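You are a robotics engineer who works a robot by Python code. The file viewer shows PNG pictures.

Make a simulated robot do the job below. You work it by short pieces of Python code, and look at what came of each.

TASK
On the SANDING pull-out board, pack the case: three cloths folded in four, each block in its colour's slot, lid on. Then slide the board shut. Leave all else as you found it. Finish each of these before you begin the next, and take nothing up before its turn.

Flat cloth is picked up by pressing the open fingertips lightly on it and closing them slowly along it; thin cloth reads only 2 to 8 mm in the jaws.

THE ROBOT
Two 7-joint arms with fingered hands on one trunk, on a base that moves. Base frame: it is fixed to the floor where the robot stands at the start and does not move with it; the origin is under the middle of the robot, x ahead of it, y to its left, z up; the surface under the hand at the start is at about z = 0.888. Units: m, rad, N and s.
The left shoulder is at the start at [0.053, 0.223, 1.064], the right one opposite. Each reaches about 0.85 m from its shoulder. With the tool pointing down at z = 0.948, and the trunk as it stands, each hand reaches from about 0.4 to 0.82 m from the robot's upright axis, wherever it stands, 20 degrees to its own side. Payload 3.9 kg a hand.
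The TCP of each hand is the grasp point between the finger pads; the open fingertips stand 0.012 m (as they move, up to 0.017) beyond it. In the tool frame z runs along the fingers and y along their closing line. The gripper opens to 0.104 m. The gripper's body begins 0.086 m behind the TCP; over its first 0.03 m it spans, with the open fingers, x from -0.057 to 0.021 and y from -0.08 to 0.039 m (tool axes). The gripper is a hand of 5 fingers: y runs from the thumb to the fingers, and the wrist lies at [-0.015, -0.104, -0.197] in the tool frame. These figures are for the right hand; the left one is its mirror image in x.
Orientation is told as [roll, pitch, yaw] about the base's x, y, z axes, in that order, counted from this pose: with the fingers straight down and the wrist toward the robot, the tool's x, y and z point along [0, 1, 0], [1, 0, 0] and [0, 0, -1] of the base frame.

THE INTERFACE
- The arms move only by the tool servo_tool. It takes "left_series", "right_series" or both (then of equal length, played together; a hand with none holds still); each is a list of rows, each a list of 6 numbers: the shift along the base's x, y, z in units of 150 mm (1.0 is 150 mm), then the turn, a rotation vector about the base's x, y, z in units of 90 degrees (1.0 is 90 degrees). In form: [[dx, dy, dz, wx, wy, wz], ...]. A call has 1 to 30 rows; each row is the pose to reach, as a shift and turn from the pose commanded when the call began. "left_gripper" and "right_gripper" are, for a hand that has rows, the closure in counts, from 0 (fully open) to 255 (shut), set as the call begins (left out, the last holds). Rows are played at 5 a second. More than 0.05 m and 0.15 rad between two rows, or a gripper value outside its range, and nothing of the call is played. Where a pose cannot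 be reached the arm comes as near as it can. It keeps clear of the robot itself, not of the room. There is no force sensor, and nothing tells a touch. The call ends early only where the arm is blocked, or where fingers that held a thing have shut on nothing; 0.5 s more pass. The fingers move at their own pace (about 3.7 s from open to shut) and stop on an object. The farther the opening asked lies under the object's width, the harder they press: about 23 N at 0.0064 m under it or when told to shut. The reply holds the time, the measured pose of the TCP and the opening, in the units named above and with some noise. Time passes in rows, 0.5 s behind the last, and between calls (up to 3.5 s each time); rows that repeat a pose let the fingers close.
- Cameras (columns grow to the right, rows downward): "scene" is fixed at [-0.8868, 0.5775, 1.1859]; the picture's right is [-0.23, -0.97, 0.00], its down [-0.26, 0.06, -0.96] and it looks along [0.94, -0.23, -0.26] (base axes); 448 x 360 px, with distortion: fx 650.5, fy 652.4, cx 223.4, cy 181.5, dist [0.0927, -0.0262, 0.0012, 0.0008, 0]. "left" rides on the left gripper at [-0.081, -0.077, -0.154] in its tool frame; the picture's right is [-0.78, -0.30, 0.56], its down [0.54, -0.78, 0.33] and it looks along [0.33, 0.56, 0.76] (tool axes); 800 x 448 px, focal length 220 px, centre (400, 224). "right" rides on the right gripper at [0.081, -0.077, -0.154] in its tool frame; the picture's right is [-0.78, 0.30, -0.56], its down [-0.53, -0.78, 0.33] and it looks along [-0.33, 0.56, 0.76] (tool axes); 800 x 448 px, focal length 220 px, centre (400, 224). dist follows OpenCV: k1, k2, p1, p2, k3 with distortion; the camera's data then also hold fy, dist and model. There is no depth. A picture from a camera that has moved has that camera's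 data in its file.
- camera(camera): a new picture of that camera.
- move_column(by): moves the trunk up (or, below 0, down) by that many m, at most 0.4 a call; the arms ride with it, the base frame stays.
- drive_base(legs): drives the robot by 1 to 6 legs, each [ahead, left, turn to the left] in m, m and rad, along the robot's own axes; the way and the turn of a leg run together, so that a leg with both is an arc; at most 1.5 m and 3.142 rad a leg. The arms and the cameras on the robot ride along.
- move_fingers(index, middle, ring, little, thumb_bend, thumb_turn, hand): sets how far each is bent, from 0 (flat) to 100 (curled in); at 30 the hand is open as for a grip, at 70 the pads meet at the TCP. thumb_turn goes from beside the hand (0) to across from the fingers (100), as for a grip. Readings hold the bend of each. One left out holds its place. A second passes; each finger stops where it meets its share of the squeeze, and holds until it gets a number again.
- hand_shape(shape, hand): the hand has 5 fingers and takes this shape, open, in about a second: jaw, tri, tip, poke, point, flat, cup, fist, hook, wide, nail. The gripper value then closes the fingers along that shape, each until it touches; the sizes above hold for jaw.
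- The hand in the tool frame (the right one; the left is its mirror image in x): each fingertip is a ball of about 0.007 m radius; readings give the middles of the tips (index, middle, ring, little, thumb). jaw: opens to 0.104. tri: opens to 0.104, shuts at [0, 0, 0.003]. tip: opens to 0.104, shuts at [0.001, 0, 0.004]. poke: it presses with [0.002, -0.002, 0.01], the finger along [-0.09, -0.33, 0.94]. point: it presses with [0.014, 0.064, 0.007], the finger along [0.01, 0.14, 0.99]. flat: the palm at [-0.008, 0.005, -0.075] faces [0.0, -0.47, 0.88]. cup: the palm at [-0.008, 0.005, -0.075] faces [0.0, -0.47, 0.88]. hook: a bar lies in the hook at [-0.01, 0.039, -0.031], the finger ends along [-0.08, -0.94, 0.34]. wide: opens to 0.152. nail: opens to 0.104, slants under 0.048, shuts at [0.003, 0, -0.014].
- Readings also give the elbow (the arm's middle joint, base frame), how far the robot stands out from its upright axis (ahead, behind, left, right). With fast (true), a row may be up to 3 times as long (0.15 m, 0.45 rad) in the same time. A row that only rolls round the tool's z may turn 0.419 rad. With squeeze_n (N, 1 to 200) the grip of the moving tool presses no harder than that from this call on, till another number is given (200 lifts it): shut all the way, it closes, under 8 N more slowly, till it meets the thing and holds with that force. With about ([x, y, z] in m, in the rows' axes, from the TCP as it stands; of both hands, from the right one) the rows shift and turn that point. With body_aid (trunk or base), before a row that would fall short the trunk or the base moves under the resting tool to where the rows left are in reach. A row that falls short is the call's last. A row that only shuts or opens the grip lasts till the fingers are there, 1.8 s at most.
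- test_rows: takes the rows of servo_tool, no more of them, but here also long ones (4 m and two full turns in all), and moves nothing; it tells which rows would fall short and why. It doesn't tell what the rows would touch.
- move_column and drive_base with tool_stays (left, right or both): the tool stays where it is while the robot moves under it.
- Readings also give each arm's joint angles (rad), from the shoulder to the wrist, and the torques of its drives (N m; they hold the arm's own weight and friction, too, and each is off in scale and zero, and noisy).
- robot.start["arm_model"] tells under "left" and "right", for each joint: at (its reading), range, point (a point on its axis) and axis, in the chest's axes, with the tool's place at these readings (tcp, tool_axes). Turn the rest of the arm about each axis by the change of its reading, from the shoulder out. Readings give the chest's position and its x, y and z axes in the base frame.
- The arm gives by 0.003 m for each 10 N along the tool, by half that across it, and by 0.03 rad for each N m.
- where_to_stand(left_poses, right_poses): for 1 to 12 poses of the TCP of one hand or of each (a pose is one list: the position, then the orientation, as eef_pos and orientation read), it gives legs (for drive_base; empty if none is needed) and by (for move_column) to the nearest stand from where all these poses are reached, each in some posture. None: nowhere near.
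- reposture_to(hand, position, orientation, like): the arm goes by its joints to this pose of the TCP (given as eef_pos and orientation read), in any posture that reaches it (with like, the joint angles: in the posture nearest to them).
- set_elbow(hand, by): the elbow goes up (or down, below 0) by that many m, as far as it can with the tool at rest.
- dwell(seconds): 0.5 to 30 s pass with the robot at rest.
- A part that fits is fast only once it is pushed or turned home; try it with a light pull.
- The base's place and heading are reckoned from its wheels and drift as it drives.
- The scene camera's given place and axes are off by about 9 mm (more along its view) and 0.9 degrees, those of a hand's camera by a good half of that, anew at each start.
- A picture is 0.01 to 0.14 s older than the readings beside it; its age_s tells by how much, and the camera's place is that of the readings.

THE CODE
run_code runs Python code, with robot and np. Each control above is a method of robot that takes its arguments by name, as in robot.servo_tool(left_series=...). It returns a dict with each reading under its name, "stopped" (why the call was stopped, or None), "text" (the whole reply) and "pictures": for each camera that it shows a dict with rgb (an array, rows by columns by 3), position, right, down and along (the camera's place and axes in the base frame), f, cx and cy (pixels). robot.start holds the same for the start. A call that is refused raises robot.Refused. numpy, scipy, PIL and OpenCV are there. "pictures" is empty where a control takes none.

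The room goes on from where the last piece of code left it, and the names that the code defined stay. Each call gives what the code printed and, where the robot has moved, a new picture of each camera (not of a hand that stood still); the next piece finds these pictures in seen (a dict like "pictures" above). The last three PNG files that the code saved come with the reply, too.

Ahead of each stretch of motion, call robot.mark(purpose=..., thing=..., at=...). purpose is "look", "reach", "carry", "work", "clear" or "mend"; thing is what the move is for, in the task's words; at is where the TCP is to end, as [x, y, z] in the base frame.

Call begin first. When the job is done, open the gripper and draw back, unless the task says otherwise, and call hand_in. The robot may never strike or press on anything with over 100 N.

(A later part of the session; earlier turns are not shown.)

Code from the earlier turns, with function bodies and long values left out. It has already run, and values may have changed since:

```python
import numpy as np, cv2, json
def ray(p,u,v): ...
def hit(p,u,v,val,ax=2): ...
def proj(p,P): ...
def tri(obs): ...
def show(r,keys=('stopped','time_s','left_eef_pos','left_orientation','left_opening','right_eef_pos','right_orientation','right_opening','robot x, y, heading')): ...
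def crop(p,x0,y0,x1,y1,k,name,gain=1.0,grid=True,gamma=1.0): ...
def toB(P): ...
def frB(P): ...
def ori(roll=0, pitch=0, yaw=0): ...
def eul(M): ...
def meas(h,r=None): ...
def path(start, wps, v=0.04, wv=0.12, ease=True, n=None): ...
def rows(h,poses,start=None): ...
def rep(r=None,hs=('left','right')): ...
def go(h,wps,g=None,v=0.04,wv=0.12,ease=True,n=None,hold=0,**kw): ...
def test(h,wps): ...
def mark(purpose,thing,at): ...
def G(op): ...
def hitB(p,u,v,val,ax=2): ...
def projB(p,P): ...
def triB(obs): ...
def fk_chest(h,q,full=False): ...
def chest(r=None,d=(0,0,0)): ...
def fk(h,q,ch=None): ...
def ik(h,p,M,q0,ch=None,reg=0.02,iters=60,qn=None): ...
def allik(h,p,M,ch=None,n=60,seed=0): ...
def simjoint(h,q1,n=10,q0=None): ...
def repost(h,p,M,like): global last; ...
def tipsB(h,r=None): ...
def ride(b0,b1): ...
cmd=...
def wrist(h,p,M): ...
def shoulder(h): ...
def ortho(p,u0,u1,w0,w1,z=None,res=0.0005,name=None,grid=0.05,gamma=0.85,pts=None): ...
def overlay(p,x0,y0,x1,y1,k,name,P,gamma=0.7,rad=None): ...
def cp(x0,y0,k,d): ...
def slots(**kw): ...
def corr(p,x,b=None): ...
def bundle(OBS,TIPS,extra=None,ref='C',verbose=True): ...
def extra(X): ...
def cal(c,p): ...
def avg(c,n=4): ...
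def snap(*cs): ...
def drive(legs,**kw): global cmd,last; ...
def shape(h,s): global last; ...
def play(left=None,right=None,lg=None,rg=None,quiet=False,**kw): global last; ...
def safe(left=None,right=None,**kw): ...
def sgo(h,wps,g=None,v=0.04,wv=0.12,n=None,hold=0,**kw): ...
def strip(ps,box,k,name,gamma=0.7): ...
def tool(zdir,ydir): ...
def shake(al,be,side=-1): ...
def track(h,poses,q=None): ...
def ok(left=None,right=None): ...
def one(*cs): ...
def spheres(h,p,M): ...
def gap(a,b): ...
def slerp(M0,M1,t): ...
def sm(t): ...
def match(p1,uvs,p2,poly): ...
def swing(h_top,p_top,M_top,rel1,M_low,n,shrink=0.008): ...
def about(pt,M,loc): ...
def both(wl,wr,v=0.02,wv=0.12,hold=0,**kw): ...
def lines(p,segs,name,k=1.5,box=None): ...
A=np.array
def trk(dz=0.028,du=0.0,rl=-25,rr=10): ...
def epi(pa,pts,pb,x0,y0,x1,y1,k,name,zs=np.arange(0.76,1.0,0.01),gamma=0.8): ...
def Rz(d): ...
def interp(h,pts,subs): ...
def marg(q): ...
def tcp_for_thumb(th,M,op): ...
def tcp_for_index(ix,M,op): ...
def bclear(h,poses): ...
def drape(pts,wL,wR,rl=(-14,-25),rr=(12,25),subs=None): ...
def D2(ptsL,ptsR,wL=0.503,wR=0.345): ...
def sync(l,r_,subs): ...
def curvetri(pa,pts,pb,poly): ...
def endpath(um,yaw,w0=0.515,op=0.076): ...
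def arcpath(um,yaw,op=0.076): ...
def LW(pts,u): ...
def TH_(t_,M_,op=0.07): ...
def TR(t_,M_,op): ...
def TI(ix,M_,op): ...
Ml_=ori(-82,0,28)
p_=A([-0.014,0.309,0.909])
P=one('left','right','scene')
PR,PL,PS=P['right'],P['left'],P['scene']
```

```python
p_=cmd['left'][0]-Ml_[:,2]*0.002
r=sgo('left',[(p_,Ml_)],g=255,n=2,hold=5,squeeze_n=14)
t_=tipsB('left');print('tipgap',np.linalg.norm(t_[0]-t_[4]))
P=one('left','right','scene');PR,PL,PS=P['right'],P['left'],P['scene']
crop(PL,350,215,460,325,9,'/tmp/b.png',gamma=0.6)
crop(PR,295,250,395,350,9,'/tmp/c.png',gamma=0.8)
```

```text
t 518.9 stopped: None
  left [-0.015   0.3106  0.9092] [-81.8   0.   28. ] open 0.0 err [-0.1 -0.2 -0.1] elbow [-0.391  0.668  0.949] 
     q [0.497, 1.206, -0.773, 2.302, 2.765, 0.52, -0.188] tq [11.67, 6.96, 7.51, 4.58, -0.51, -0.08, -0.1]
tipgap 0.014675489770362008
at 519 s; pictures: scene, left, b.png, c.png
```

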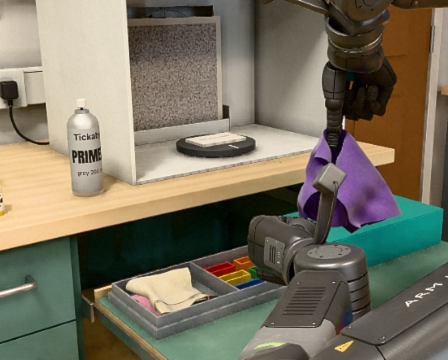

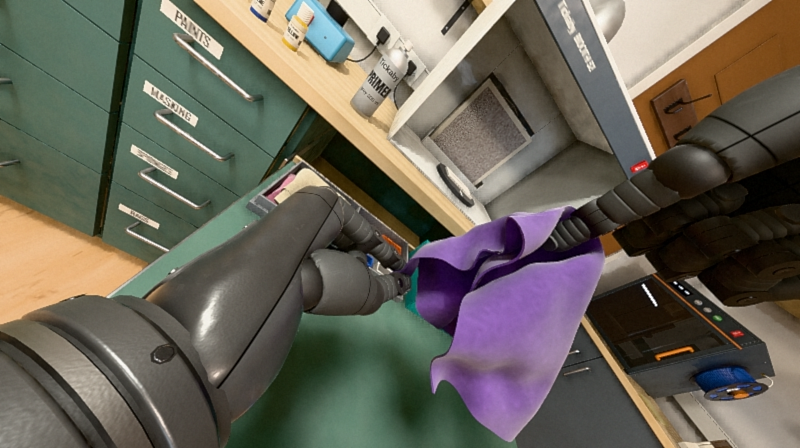

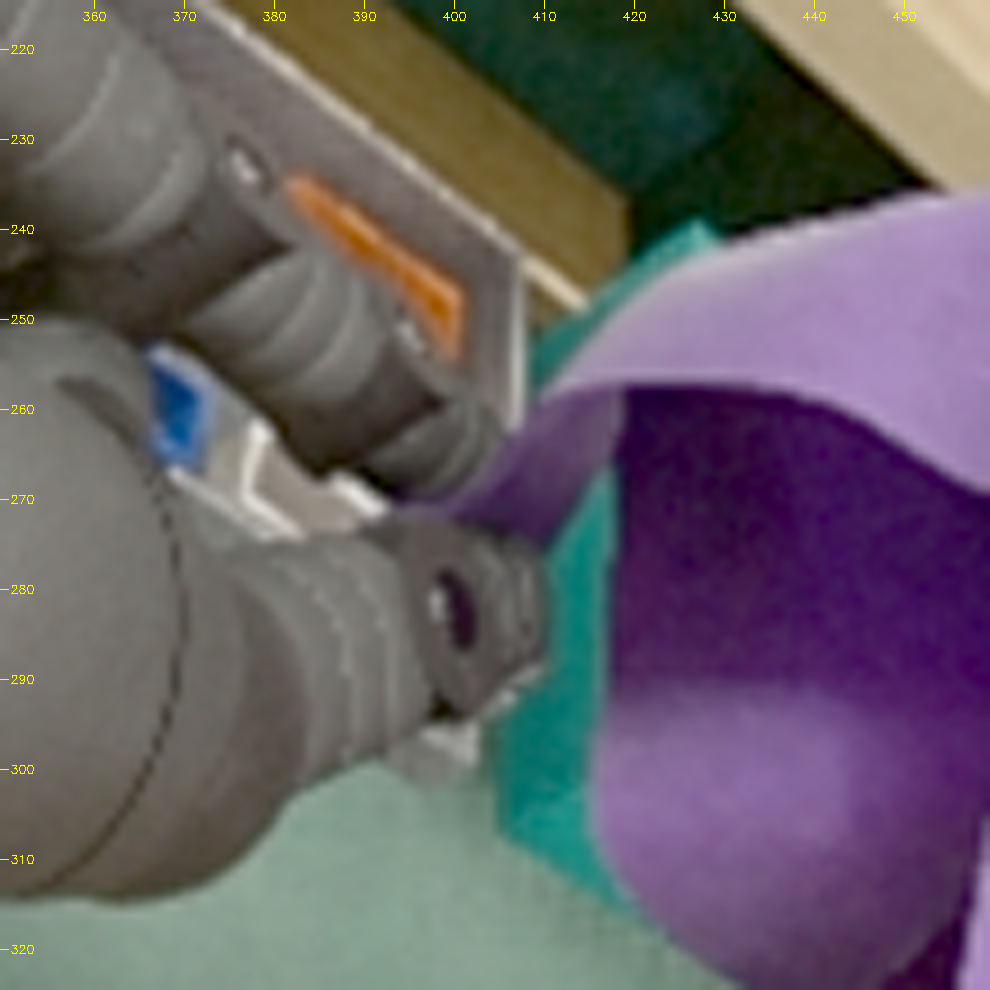

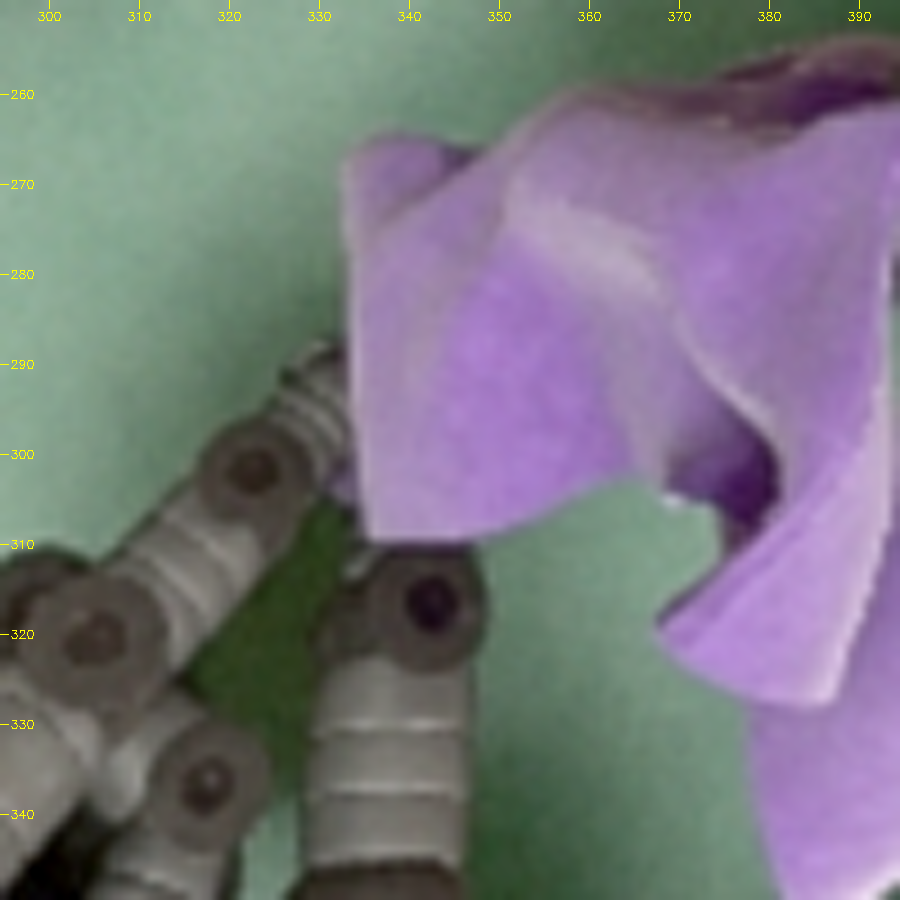

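```python
S=swing('right',[-0.06,0.275,1.03],ori(10,0,0),[-0.01,0.152,0.0],ori(-10,0,-15),18,shrink=0.0)
print(min(gap(x,y) for x,y in zip(S['left'],S['right'])),ok(**S)[:200])
mark('work','purple cloth',[-0.07,0.427,1.03])
r=safe(**S)
for h in('left','right'):
    t_=tipsB(h);print(h,'tipgap',np.linalg.norm(t_[0]-t_[4]))
P=one('left','right','scene');PR,PL,PS=P['right'],P['left'],P['scene']
crop(PR,220,140,470,390,4,'/tmp/a.png',gamma=0.8)
crop(PL,350,110,600,360,4,'/tmp/b.png',gamma=0.8)
```

```text
0.014893762905636276 left hand would fall short: row 6, 7, 8, 9, 10, 11, 12, 13, 14, 15, 16, 17, 18 (row 6: joint 3, 5 at its end (1 is at the shoulder); short by 0.011 m and 0.07 rad; another posture of the arm reaches t
Traceback (most recent call last):
  File "code263", line 4, in <module>
    r=safe(**S)
  File "code36", line 30, in safe
    if 'short' in t['text']: raise RuntimeError(t['text'].split('fingertips')[0])
                             ^^^^^^^^^^^^^^^^^^^^^^^^^^^^^^^^^^^^^^^^^^^^^^^^^^^^
RuntimeError: left hand would fall short: row 6, 7, 8, 9, 10, 11, 12, 13, 14, 15, 16, 17, 18 (row 6: joint 3, 5 at its end (1 is at the shoulder); short by 0.011 m and 0.07 rad; another posture of the arm reaches the last pose; with body_aid the robot looks for a place from which the rows are in reach)
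left
at 519 s; pictures: scene
```

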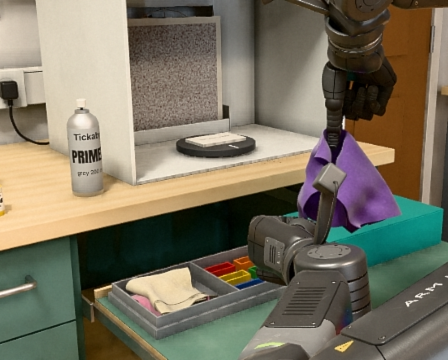

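```python
l1=[(A([-0.062,0.335,0.925]),ori(-78,0,-12))];r1=[(A([-0.05,0.27,1.025]),ori(10,0,-15))]
a=path(cmd['left'],l1,n=9);b=path(cmd['right'],r1,n=9)
sv=dict(cmd);cmd['left']=a[-1];cmd['right']=b[-1]
S=swing('right',[-0.06,0.275,1.03],ori(12,0,15),[-0.01,0.152,0.0],ori(-12,0,-20),13,shrink=0.0)
cmd.update(sv)
a+=S['left'];b+=S['right']
print(min(gap(x,y) for x,y in zip(a,b)),ok(left=a,right=b)[:200],[round(float(np.linalg.norm(x[0]-y[0])),3) for x,y in zip(a,b)])
```

```text
0.05295013122550153 OK [0.119, 0.118, 0.118, 0.118, 0.118, 0.118, 0.119, 0.12, 0.12, 0.121, 0.123, 0.125, 0.128, 0.131, 0.134, 0.138, 0.141, 0.144, 0.147, 0.149, 0.151, 0.152]
at 519 s; pictures: scene
```

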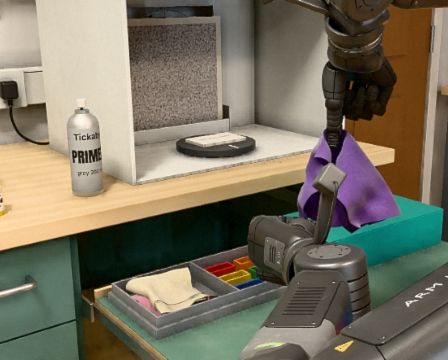

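```python
mark('work','purple cloth',[-0.07,0.427,1.03])
r=safe(left=a,right=b)
for h in('left','right'):
    t_=tipsB(h);print(h,'tipgap',np.linalg.norm(t_[0]-t_[4]))
P=one('left','right','scene');PR,PL,PS=P['right'],P['left'],P['scene']
crop(PR,220,110,470,390,4,'/tmp/a.png',gamma=0.8)
crop(PL,350,110,600,360,4,'/tmp/b.png',gamma=0.8)
```

```text
t 523.8 stopped: None
  left [-0.07    0.4259  1.0302] [-11.7  -0.1 -19.8] open 0.0 err [ 0.  -1.1  0.2] elbow [-0.325  0.669  1.031] 
     q [1.306, 1.203, -0.503, 2.035, 1.627, -1.578, 0.499] tq [15.38, 4.98, 7.16, -2.04, -0.96, -0.22, -0.4]
  right [-0.0602  0.2779  1.0303] [12.1 -0.1 15.2] open 0.0 err [-0.2  2.9  0.3] elbow [-0.148 -0.107  1.185] 
     q [2.084, 0.143, -1.456, 1.744, 1.349, -1.36, 1.478] tq [11.09, 3.73, 3.6, -2.63, -0.91, -1.09, -0.52]
left tipgap 0.013328915934913848
right tipgap 0.010370631610466165
at 524 s; pictures: scene, right, left, a.png, b.png
```

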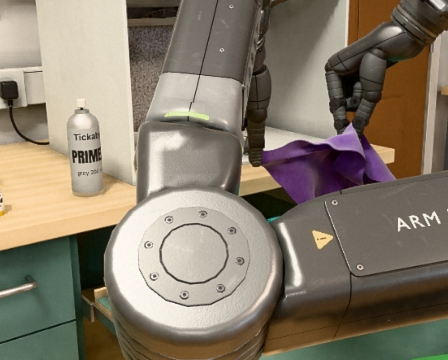

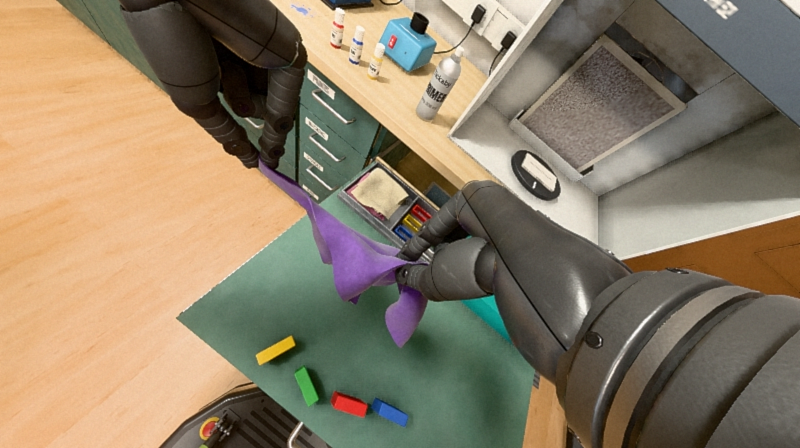

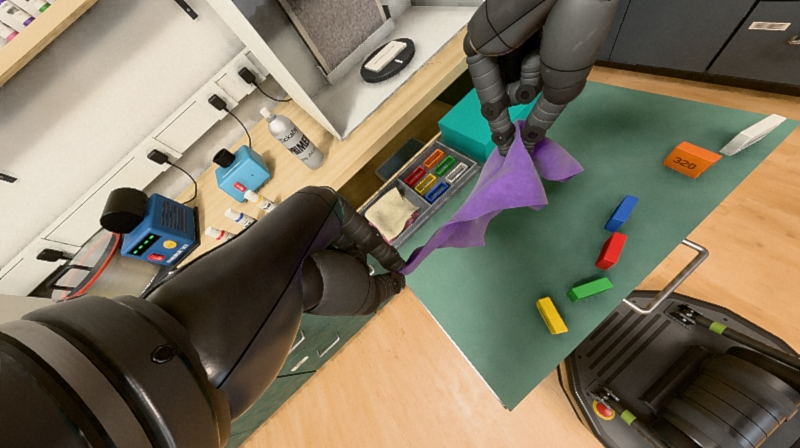

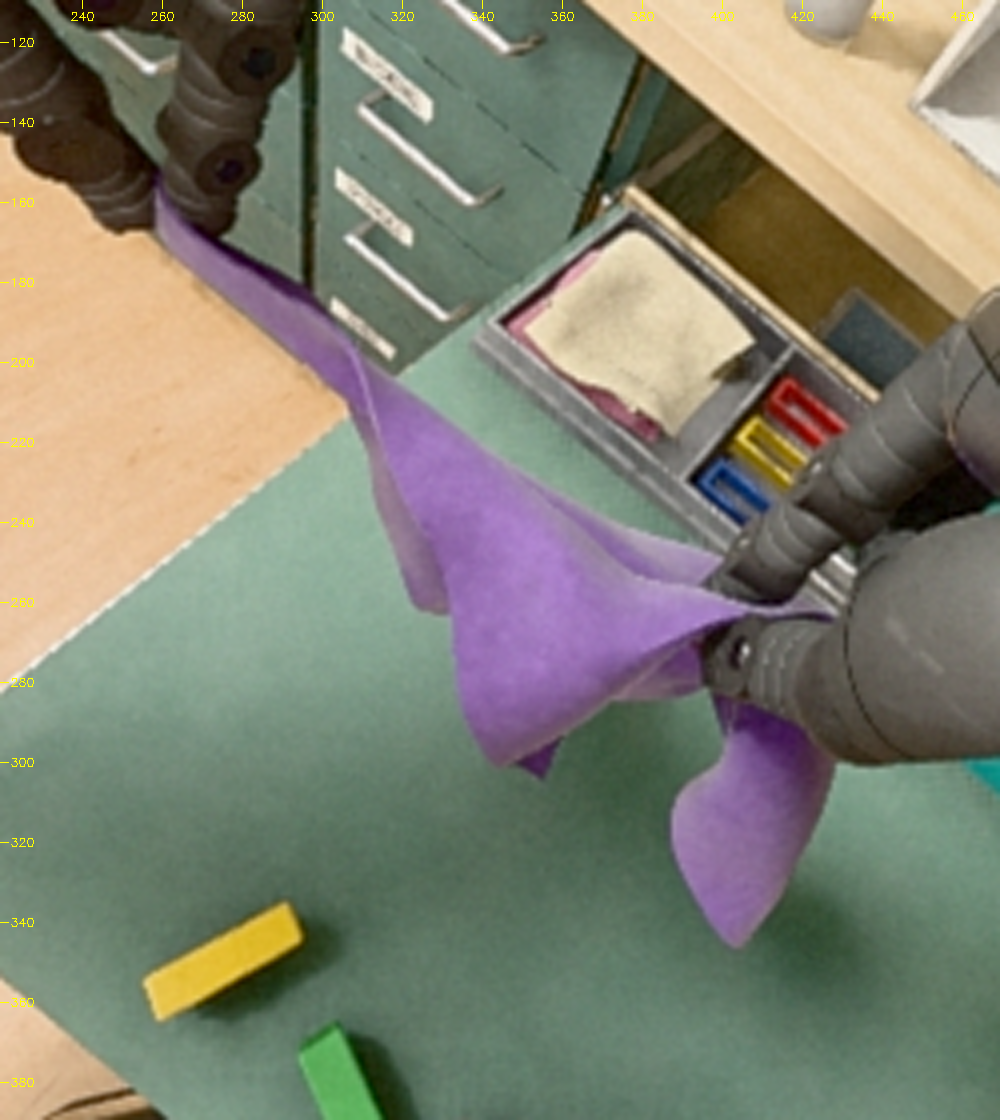

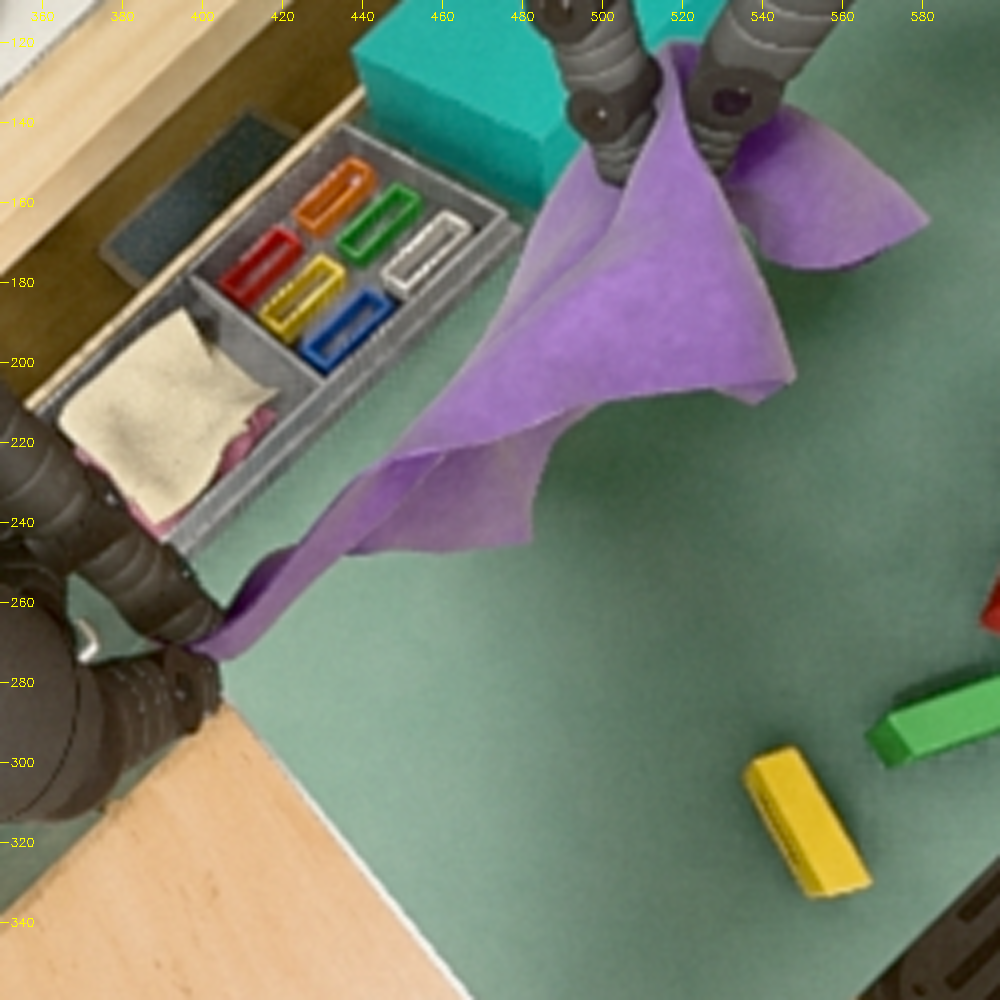

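```python
print(triB([(PR,355,303),(PL,538,210)]),triB([(PR,345,301),(PL,548,204)]),triB([(PR,404,346),(PL,582,165)]),triB([(PR,323,262),(PL,482,245)]))
b0=[(cmd['right'][0]+A([0,0.012,-0.002]),cmd['right'][1])];a0=[cmd['left']]
sv=dict(cmd);cmd['right']=b0[-1]
S=swing('left',[-0.065,0.427,1.035],ori(5,0,-20),[0.0,-0.05,-0.125],shake(72,25),13,shrink=0.0)
cmd.update(sv)
a=a0+S['left'];b=b0+S['right']
print(min(gap(x,y) for x,y in zip(a,b)),ok(left=a,right=b)[:200])
mark('work','purple cloth',b[-1][0])
r=safe(left=a,right=b)
for h in('left','right'):
    t_=tipsB(h);print(h,'tipgap',np.linalg.norm(t_[0]-t_[4]))
P=one('left','right','scene');PR,PL,PS=P['right'],P['left'],P['scene']
crop(PR,200,60,470,360,4,'/tmp/a.png',gamma=0.8)
crop(PL,370,170,570,360,5,'/tmp/b.png',gamma=0.8)
crop(PS,220,130,400,360,4,'/tmp/c.png',gamma=0.8)
```

```text
(array([-0.095 ,  0.2851,  0.9649]), array([0.5, 0.5])) (array([-0.1077,  0.2963,  1.0047]), array([0.2, 0.2])) (array([-0.0945,  0.2175,  0.9626]), array([1.2, 1.2])) (array([-0.0733,  0.3422,  0.9339]), array([1.1, 1.1]))
0.041051498336200934 OK
t 528.3 stopped: None
  left [-0.0653  0.4265  1.0345] [  5.3   0.2 -19.9] open 0.0 err [-0.3 -0.5 -0.5] elbow [-0.291  0.653  1.041] 
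     q [1.459, 1.098, -0.609, 2.126, 1.407, -1.763, 0.494] tq [16.81, 2.09, 7.17, -0.99, -0.31, 0.38, 0.05]
  right [-0.0648  0.3771  0.9099] [ 64.8  -0.1 -18. ] open 0.0 err [ 0.2  0.1 -0.1] elbow [-0.147 -0.06   0.945] 
     q [1.34, 0.0, -1.553, 1.92, 0.03, -1.391, 2.646] tq [10.59, -1.37, 3.95, 2.97, -1.13, 0.12, -0.18]
left tipgap 0.010837896474870042
right tipgap 0.01231300125883204
at 528 s; pictures: scene, right, left, a.png, b.png, c.png
```

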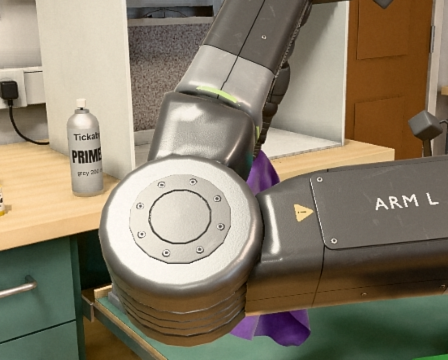

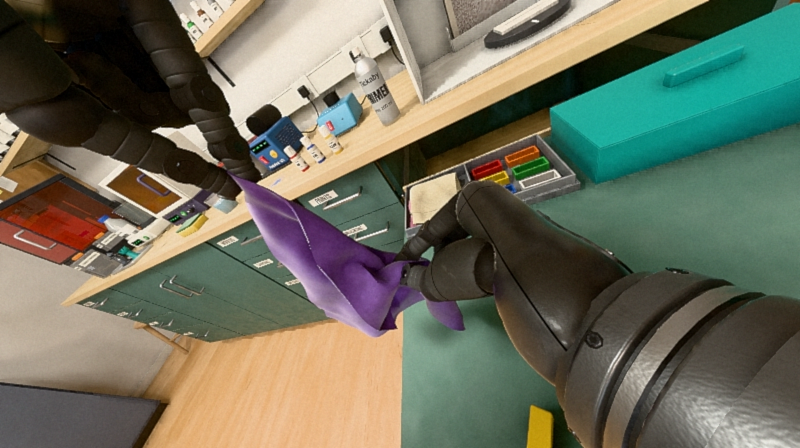

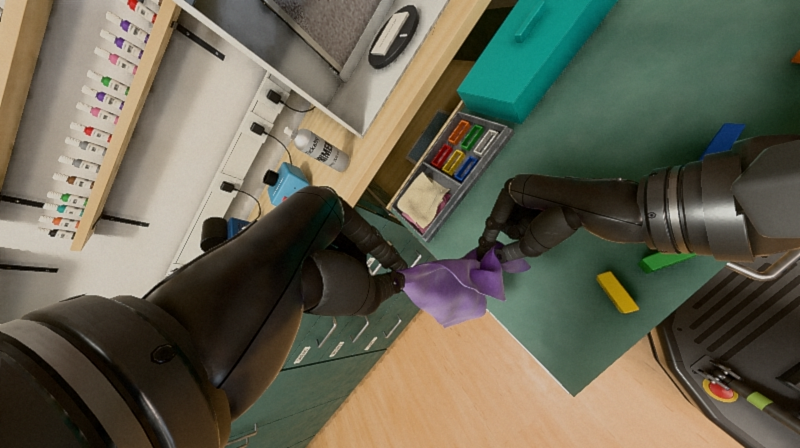

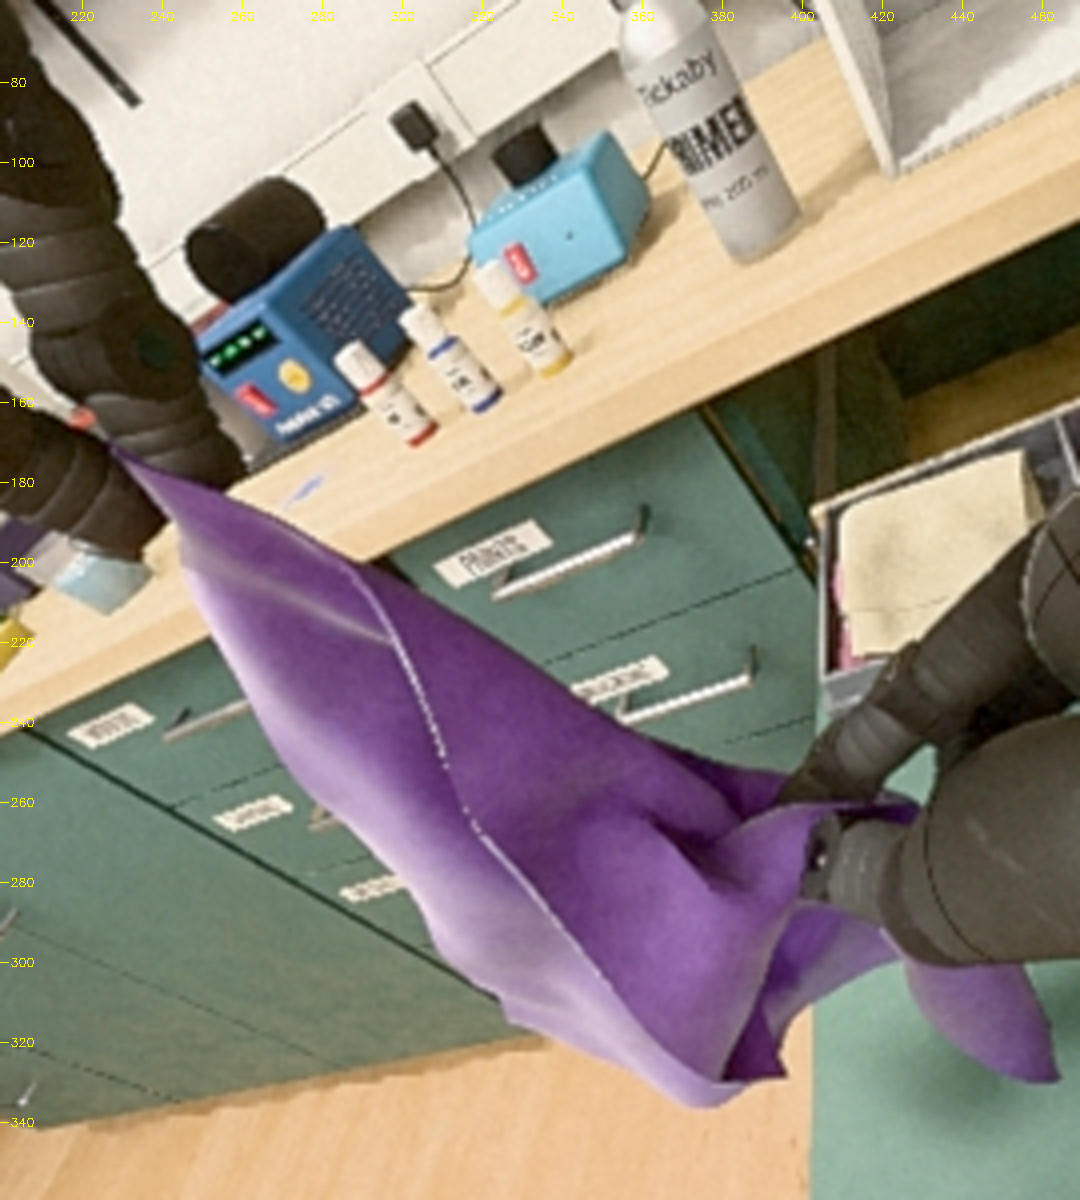

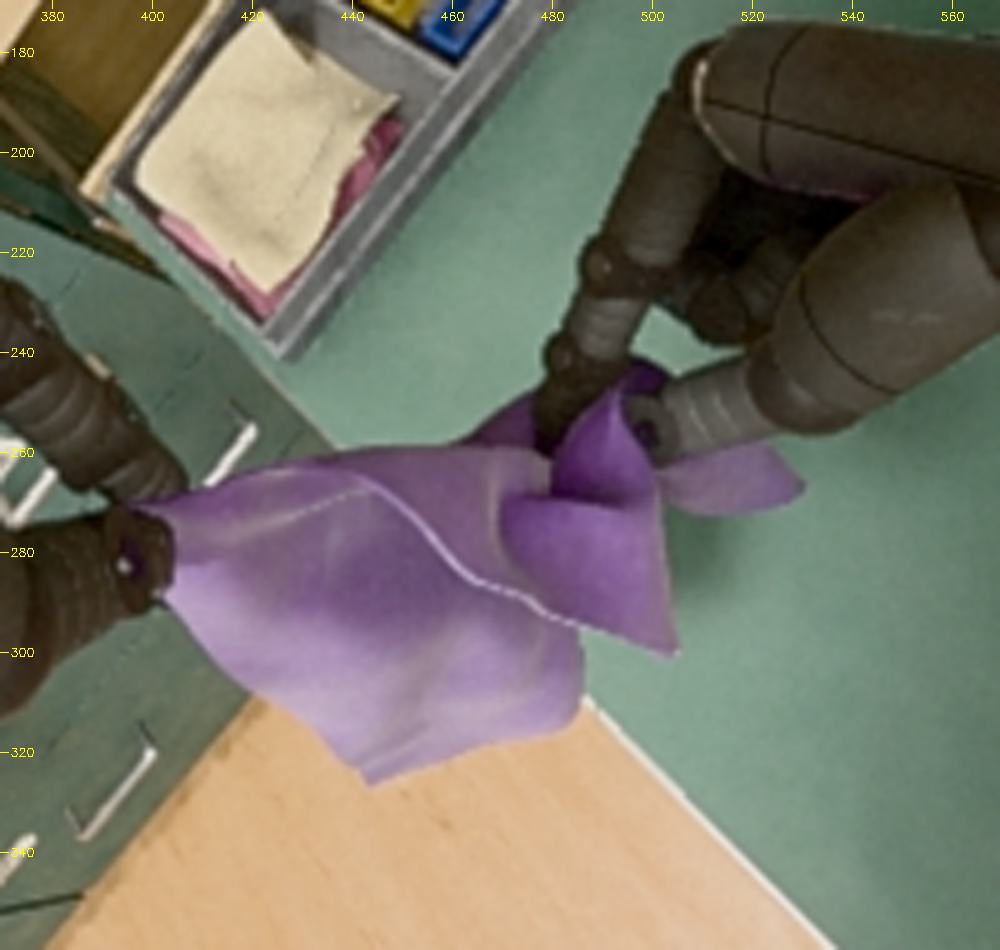

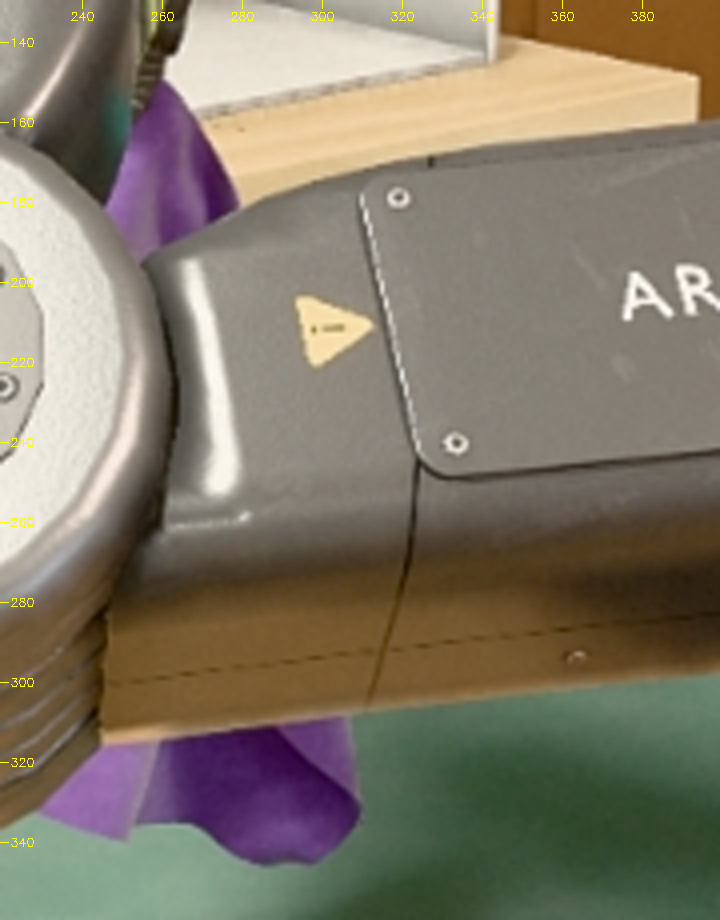

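```python
print(triB([(PR,379,330),(PL,505,301)]))
M_=cmd['right'][1];p_=cmd['right'][0]
wr=[(p_-M_[:,2]*0.004,M_),(A([-0.095,0.32,0.90]),shake(68,20))]
b=interp('right',wr,[4,5])
mark('reach','purple cloth',wr[-1][0])
r=safe(right=b,rg=G(0.028))
P=one('left','right','scene');PR,PL,PS=P['right'],P['left'],P['scene']
t_=tipsB('left');print('tipgap',np.linalg.norm(t_[0]-t_[4]))
crop(PR,200,140,440,360,5,'/tmp/a.png',gamma=0.8)
crop(PL,380,220,540,350,7,'/tmp/b.png',gamma=0.8)
crop(PS,210,290,340,360,7,'/tmp/c.png',gamma=0.8)
```

```text
(array([-0.1096,  0.408 ,  0.8913]), array([0.5, 0.4]))
t 531.5 stopped: None
  right [-0.0941  0.3205  0.9001] [ 69.9  -0.2 -21.9] open 0.0294 err [0.9 0.5 0.1] elbow [-0.18  -0.102  0.885] 
     q [1.129, 0.127, -1.531, 2.135, -0.22, -1.489, 2.623] tq [9.16, -2.79, 3.74, 4.06, -1.18, 0.29, -0.15]
tipgap 0.010837896474870042
at 532 s; pictures: scene, right, a.png, b.png, c.png
```

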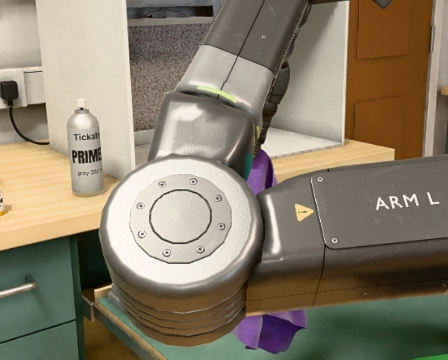

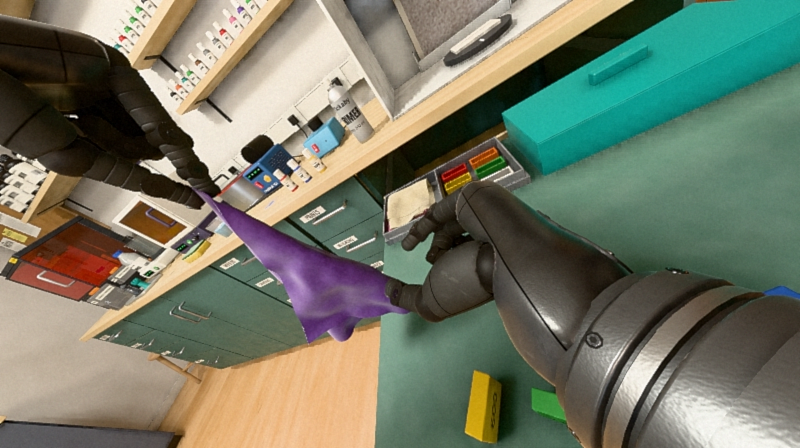

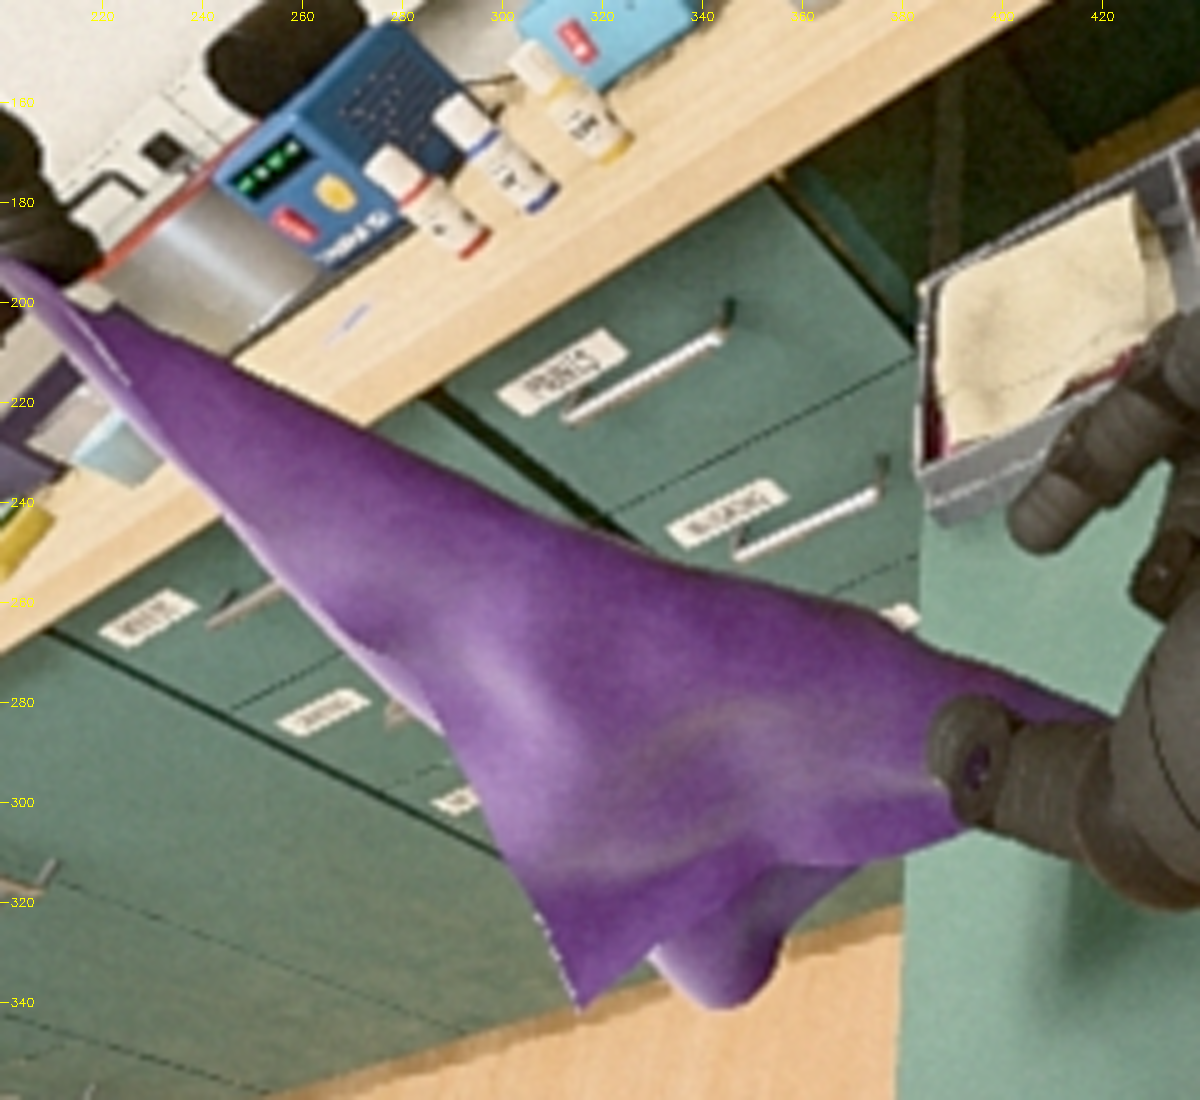

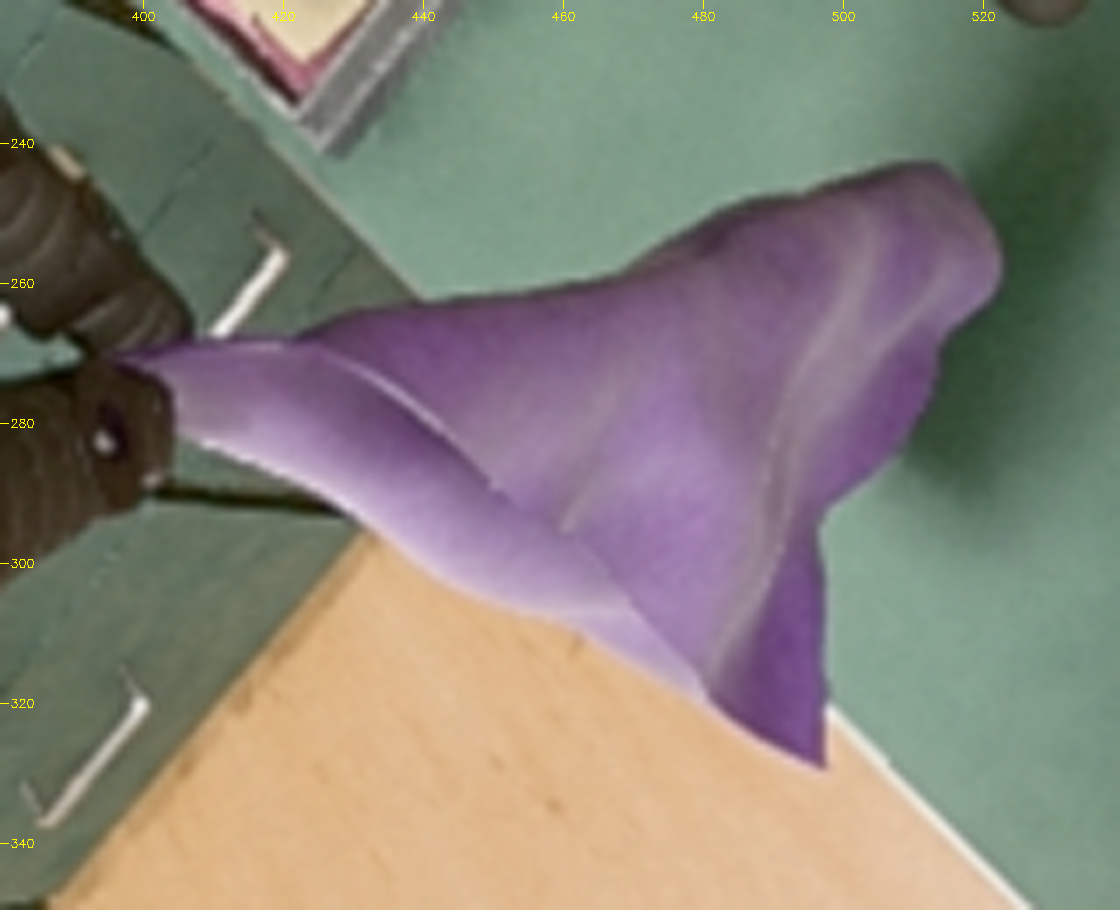

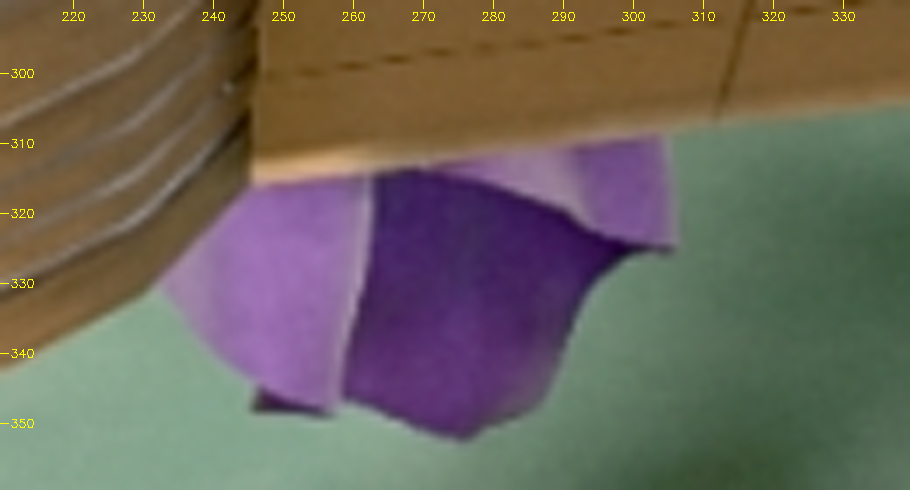

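```python
P=one('left','right');PR,PL=P['right'],P['left']
crop(PR,270,270,380,360,10,'/tmp/a.png',gamma=0.7)
crop(PL,440,250,530,340,11,'/tmp/b.png',gamma=0.7)
```

```text
at 535 s; pictures: a.png, b.png
```

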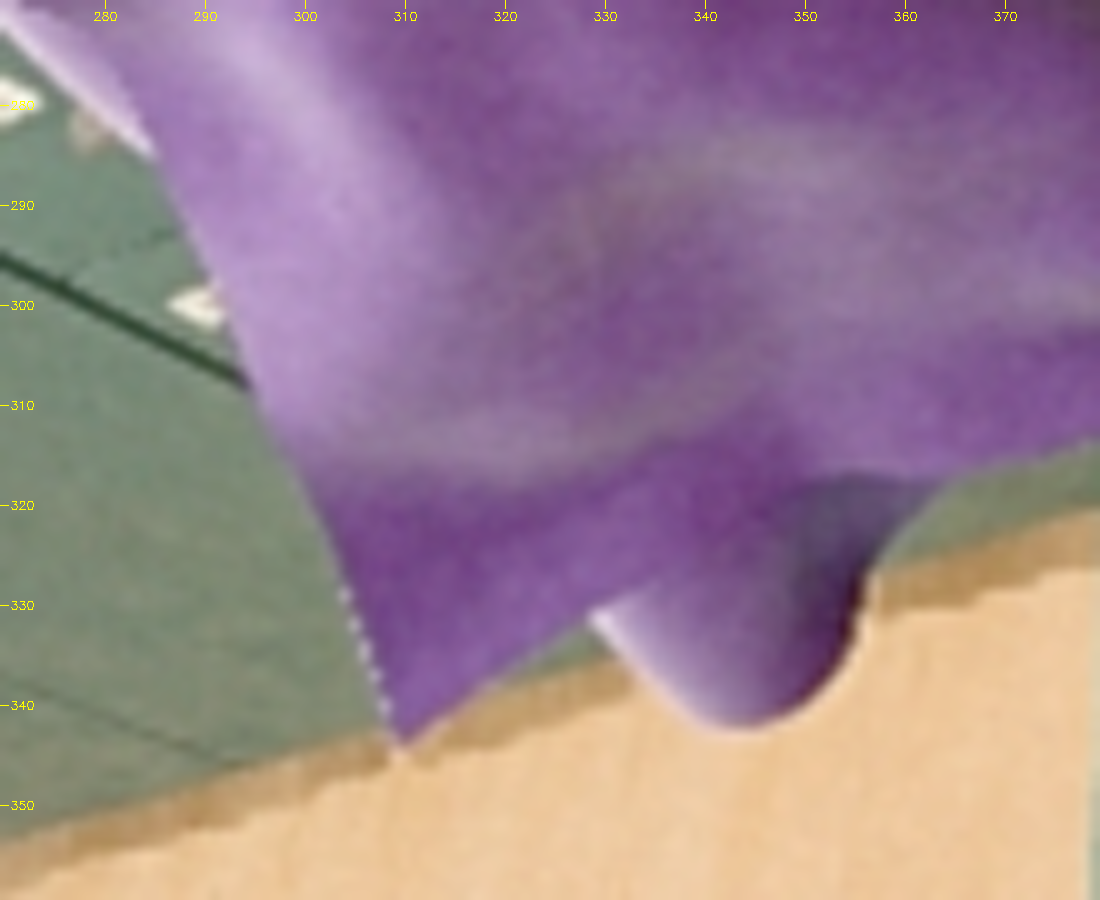

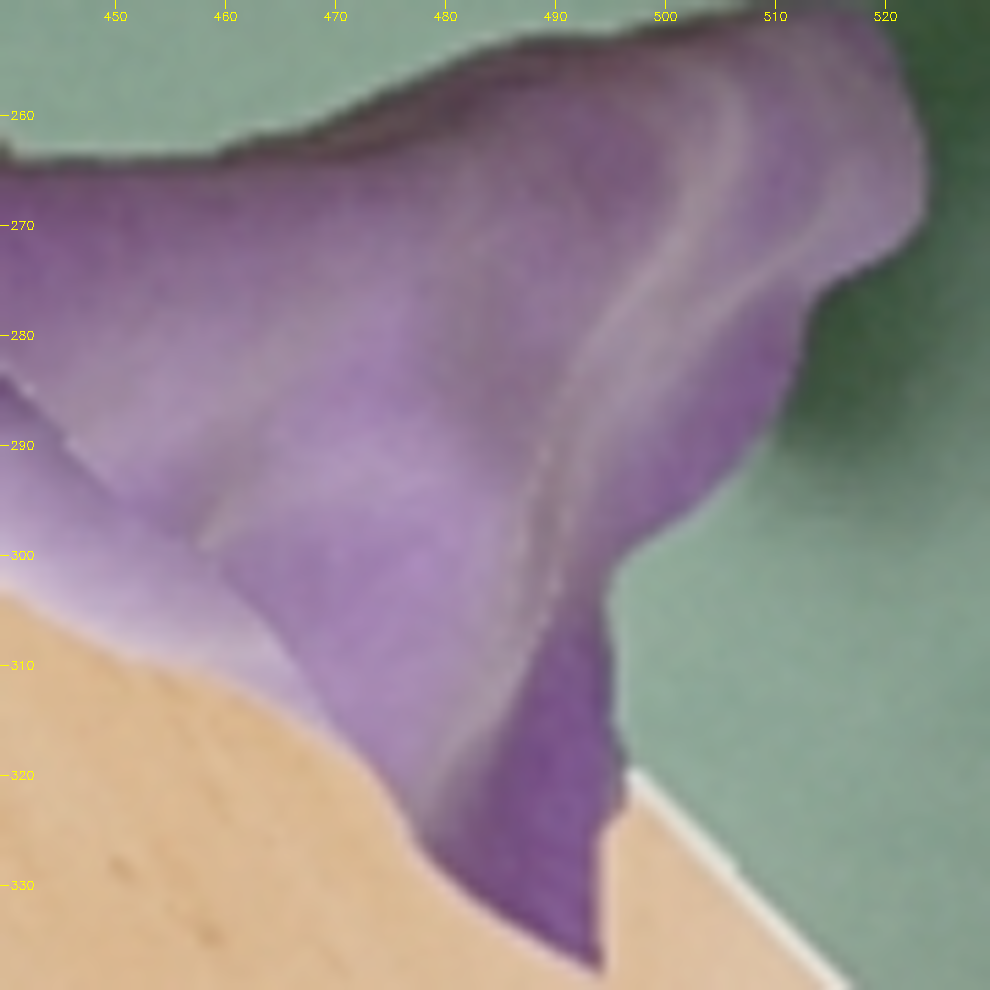

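```python
g0=tipsB('left')[[0,4]].mean(0);print(g0)
for nm,o in [('C2',[(PR,309.5,344.5),(PL,494,338)]),('edge',[(PR,299,316),(PL,477,325)]),('edge2',[(PR,280,278),(PL,458,299)]),('bottom',[(PR,347,320),(PL,495,303)])]:
    p_,e=triB(o);print(nm,np.round(p_,4),e,round(np.linalg.norm(p_-g0),3))
for yl in (20,30,40):
    a=path(cmd['left'],[(A([-0.05,0.41,1.035]),ori(5,0,yl))],0.02,0.08);print(yl,len(a),ok(left=a)[:200])
```

```text
[-0.0646  0.4278  1.0326]
C2 [-0.1246  0.4544  0.8718] [1.  0.8] 0.174
edge [-0.1057  0.4508  0.8971] [0.2 0.2] 0.143
edge2 [-0.0865  0.4341  0.9404] [2.8 2.5] 0.095
bottom [-0.0961  0.4273  0.8497] [2.  1.7] 0.186
20 10 OK
30 12 OK
40 15 OK
at 536 s; pictures: scene
```

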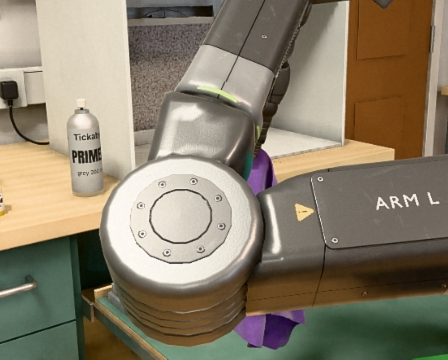

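```python
for pl,yl in (((-0.04,0.41,1.04),60),((-0.03,0.41,1.04),70),((-0.02,0.43,1.04),65)):
    a=path(cmd['left'],[(A(pl),ori(5,0,yl))],0.02,0.075)
    c2=A(pl)+Rz(yl+20)@A([-0.06,0.027,-0.163])
    Mr_=shake(52,20)
    b=path(cmd['right'],[(c2-Mr_[:,2]*0.05+A([0,0,0.005]),Mr_)],n=len(a));b2=path(b[-1],[(c2+Mr_[:,2]*0.015+A([0,0,0.012]),Mr_)],n=4)
    print(pl,yl,len(a),np.round(c2,3),ok(left=a+[a[-1]]*4,right=b+b2)[:200],min(gap(x,y) for x,y in zip(a+[a[-1]]*4,b+b2)))
```

```text
(-0.04, 0.41, 1.04) 60 20 [-0.077  0.356  0.877] OK 0.1319027352660688
(-0.03, 0.41, 1.04) 70 22 [-0.057  0.35   0.877] OK 0.12856914311725268
(-0.02, 0.43, 1.04) 65 21 [-0.052  0.373  0.877] OK 0.13033441021898776
at 536 s; pictures: scene
```

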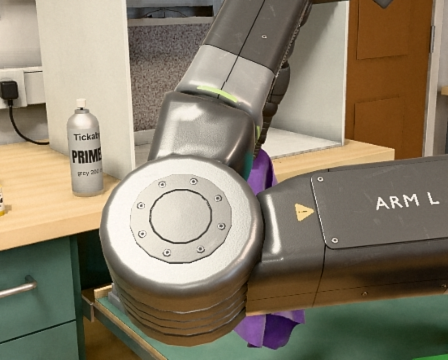

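```python
pl=A([-0.035,0.42,1.04]);yl=65
a=path(cmd['left'],[(pl,ori(5,0,yl))],0.02,0.075)
c2=pl+Rz(yl+20)@A([-0.06,0.027,-0.163]);Mr_=shake(52,20)
b=path(cmd['right'],[(c2-Mr_[:,2]*0.05+A([0,0,0.005]),Mr_)],n=len(a))
mark('reach','purple cloth',c2)
r=safe(left=a,right=b)
P=one('left','right','scene');PR,PL,PS=P['right'],P['left'],P['scene']
t_=tipsB('left');print('tipgap',np.linalg.norm(t_[0]-t_[4]))
crop(PR,240,140,450,340,5,'/tmp/a.png',gamma=0.7)
crop(PL,400,230,560,390,6,'/tmp/b.png',gamma=0.7)
```

```text
t 540.4 stopped: None
  left [-0.0351  0.4195  1.04  ] [ 5.3  0.1 65. ] open 0.0 err [-0.1 -0.5  0. ] elbow [-0.263  0.561  1.254] 
     q [2.55, 0.686, -2.093, 1.843, 1.649, -1.873, 2.011] tq [18.18, -3.96, 7.19, -4.3, -0.57, -0.26, -0.06]
  right [-0.0947  0.326   0.8984] [ 69.8   0.2 -38. ] open 0.0294 err [ 1.4  0.5 -0.7] elbow [-0.209 -0.032  0.849] 
     q [0.983, -0.084, -1.501, 2.014, -0.435, -1.794, 2.574] tq [7.97, -4.31, 3.1, 4.44, -1.12, 0.35, -0.17]
tipgap 0.01724325955264839
at 541 s; pictures: scene, right, left, a.png, b.png
```

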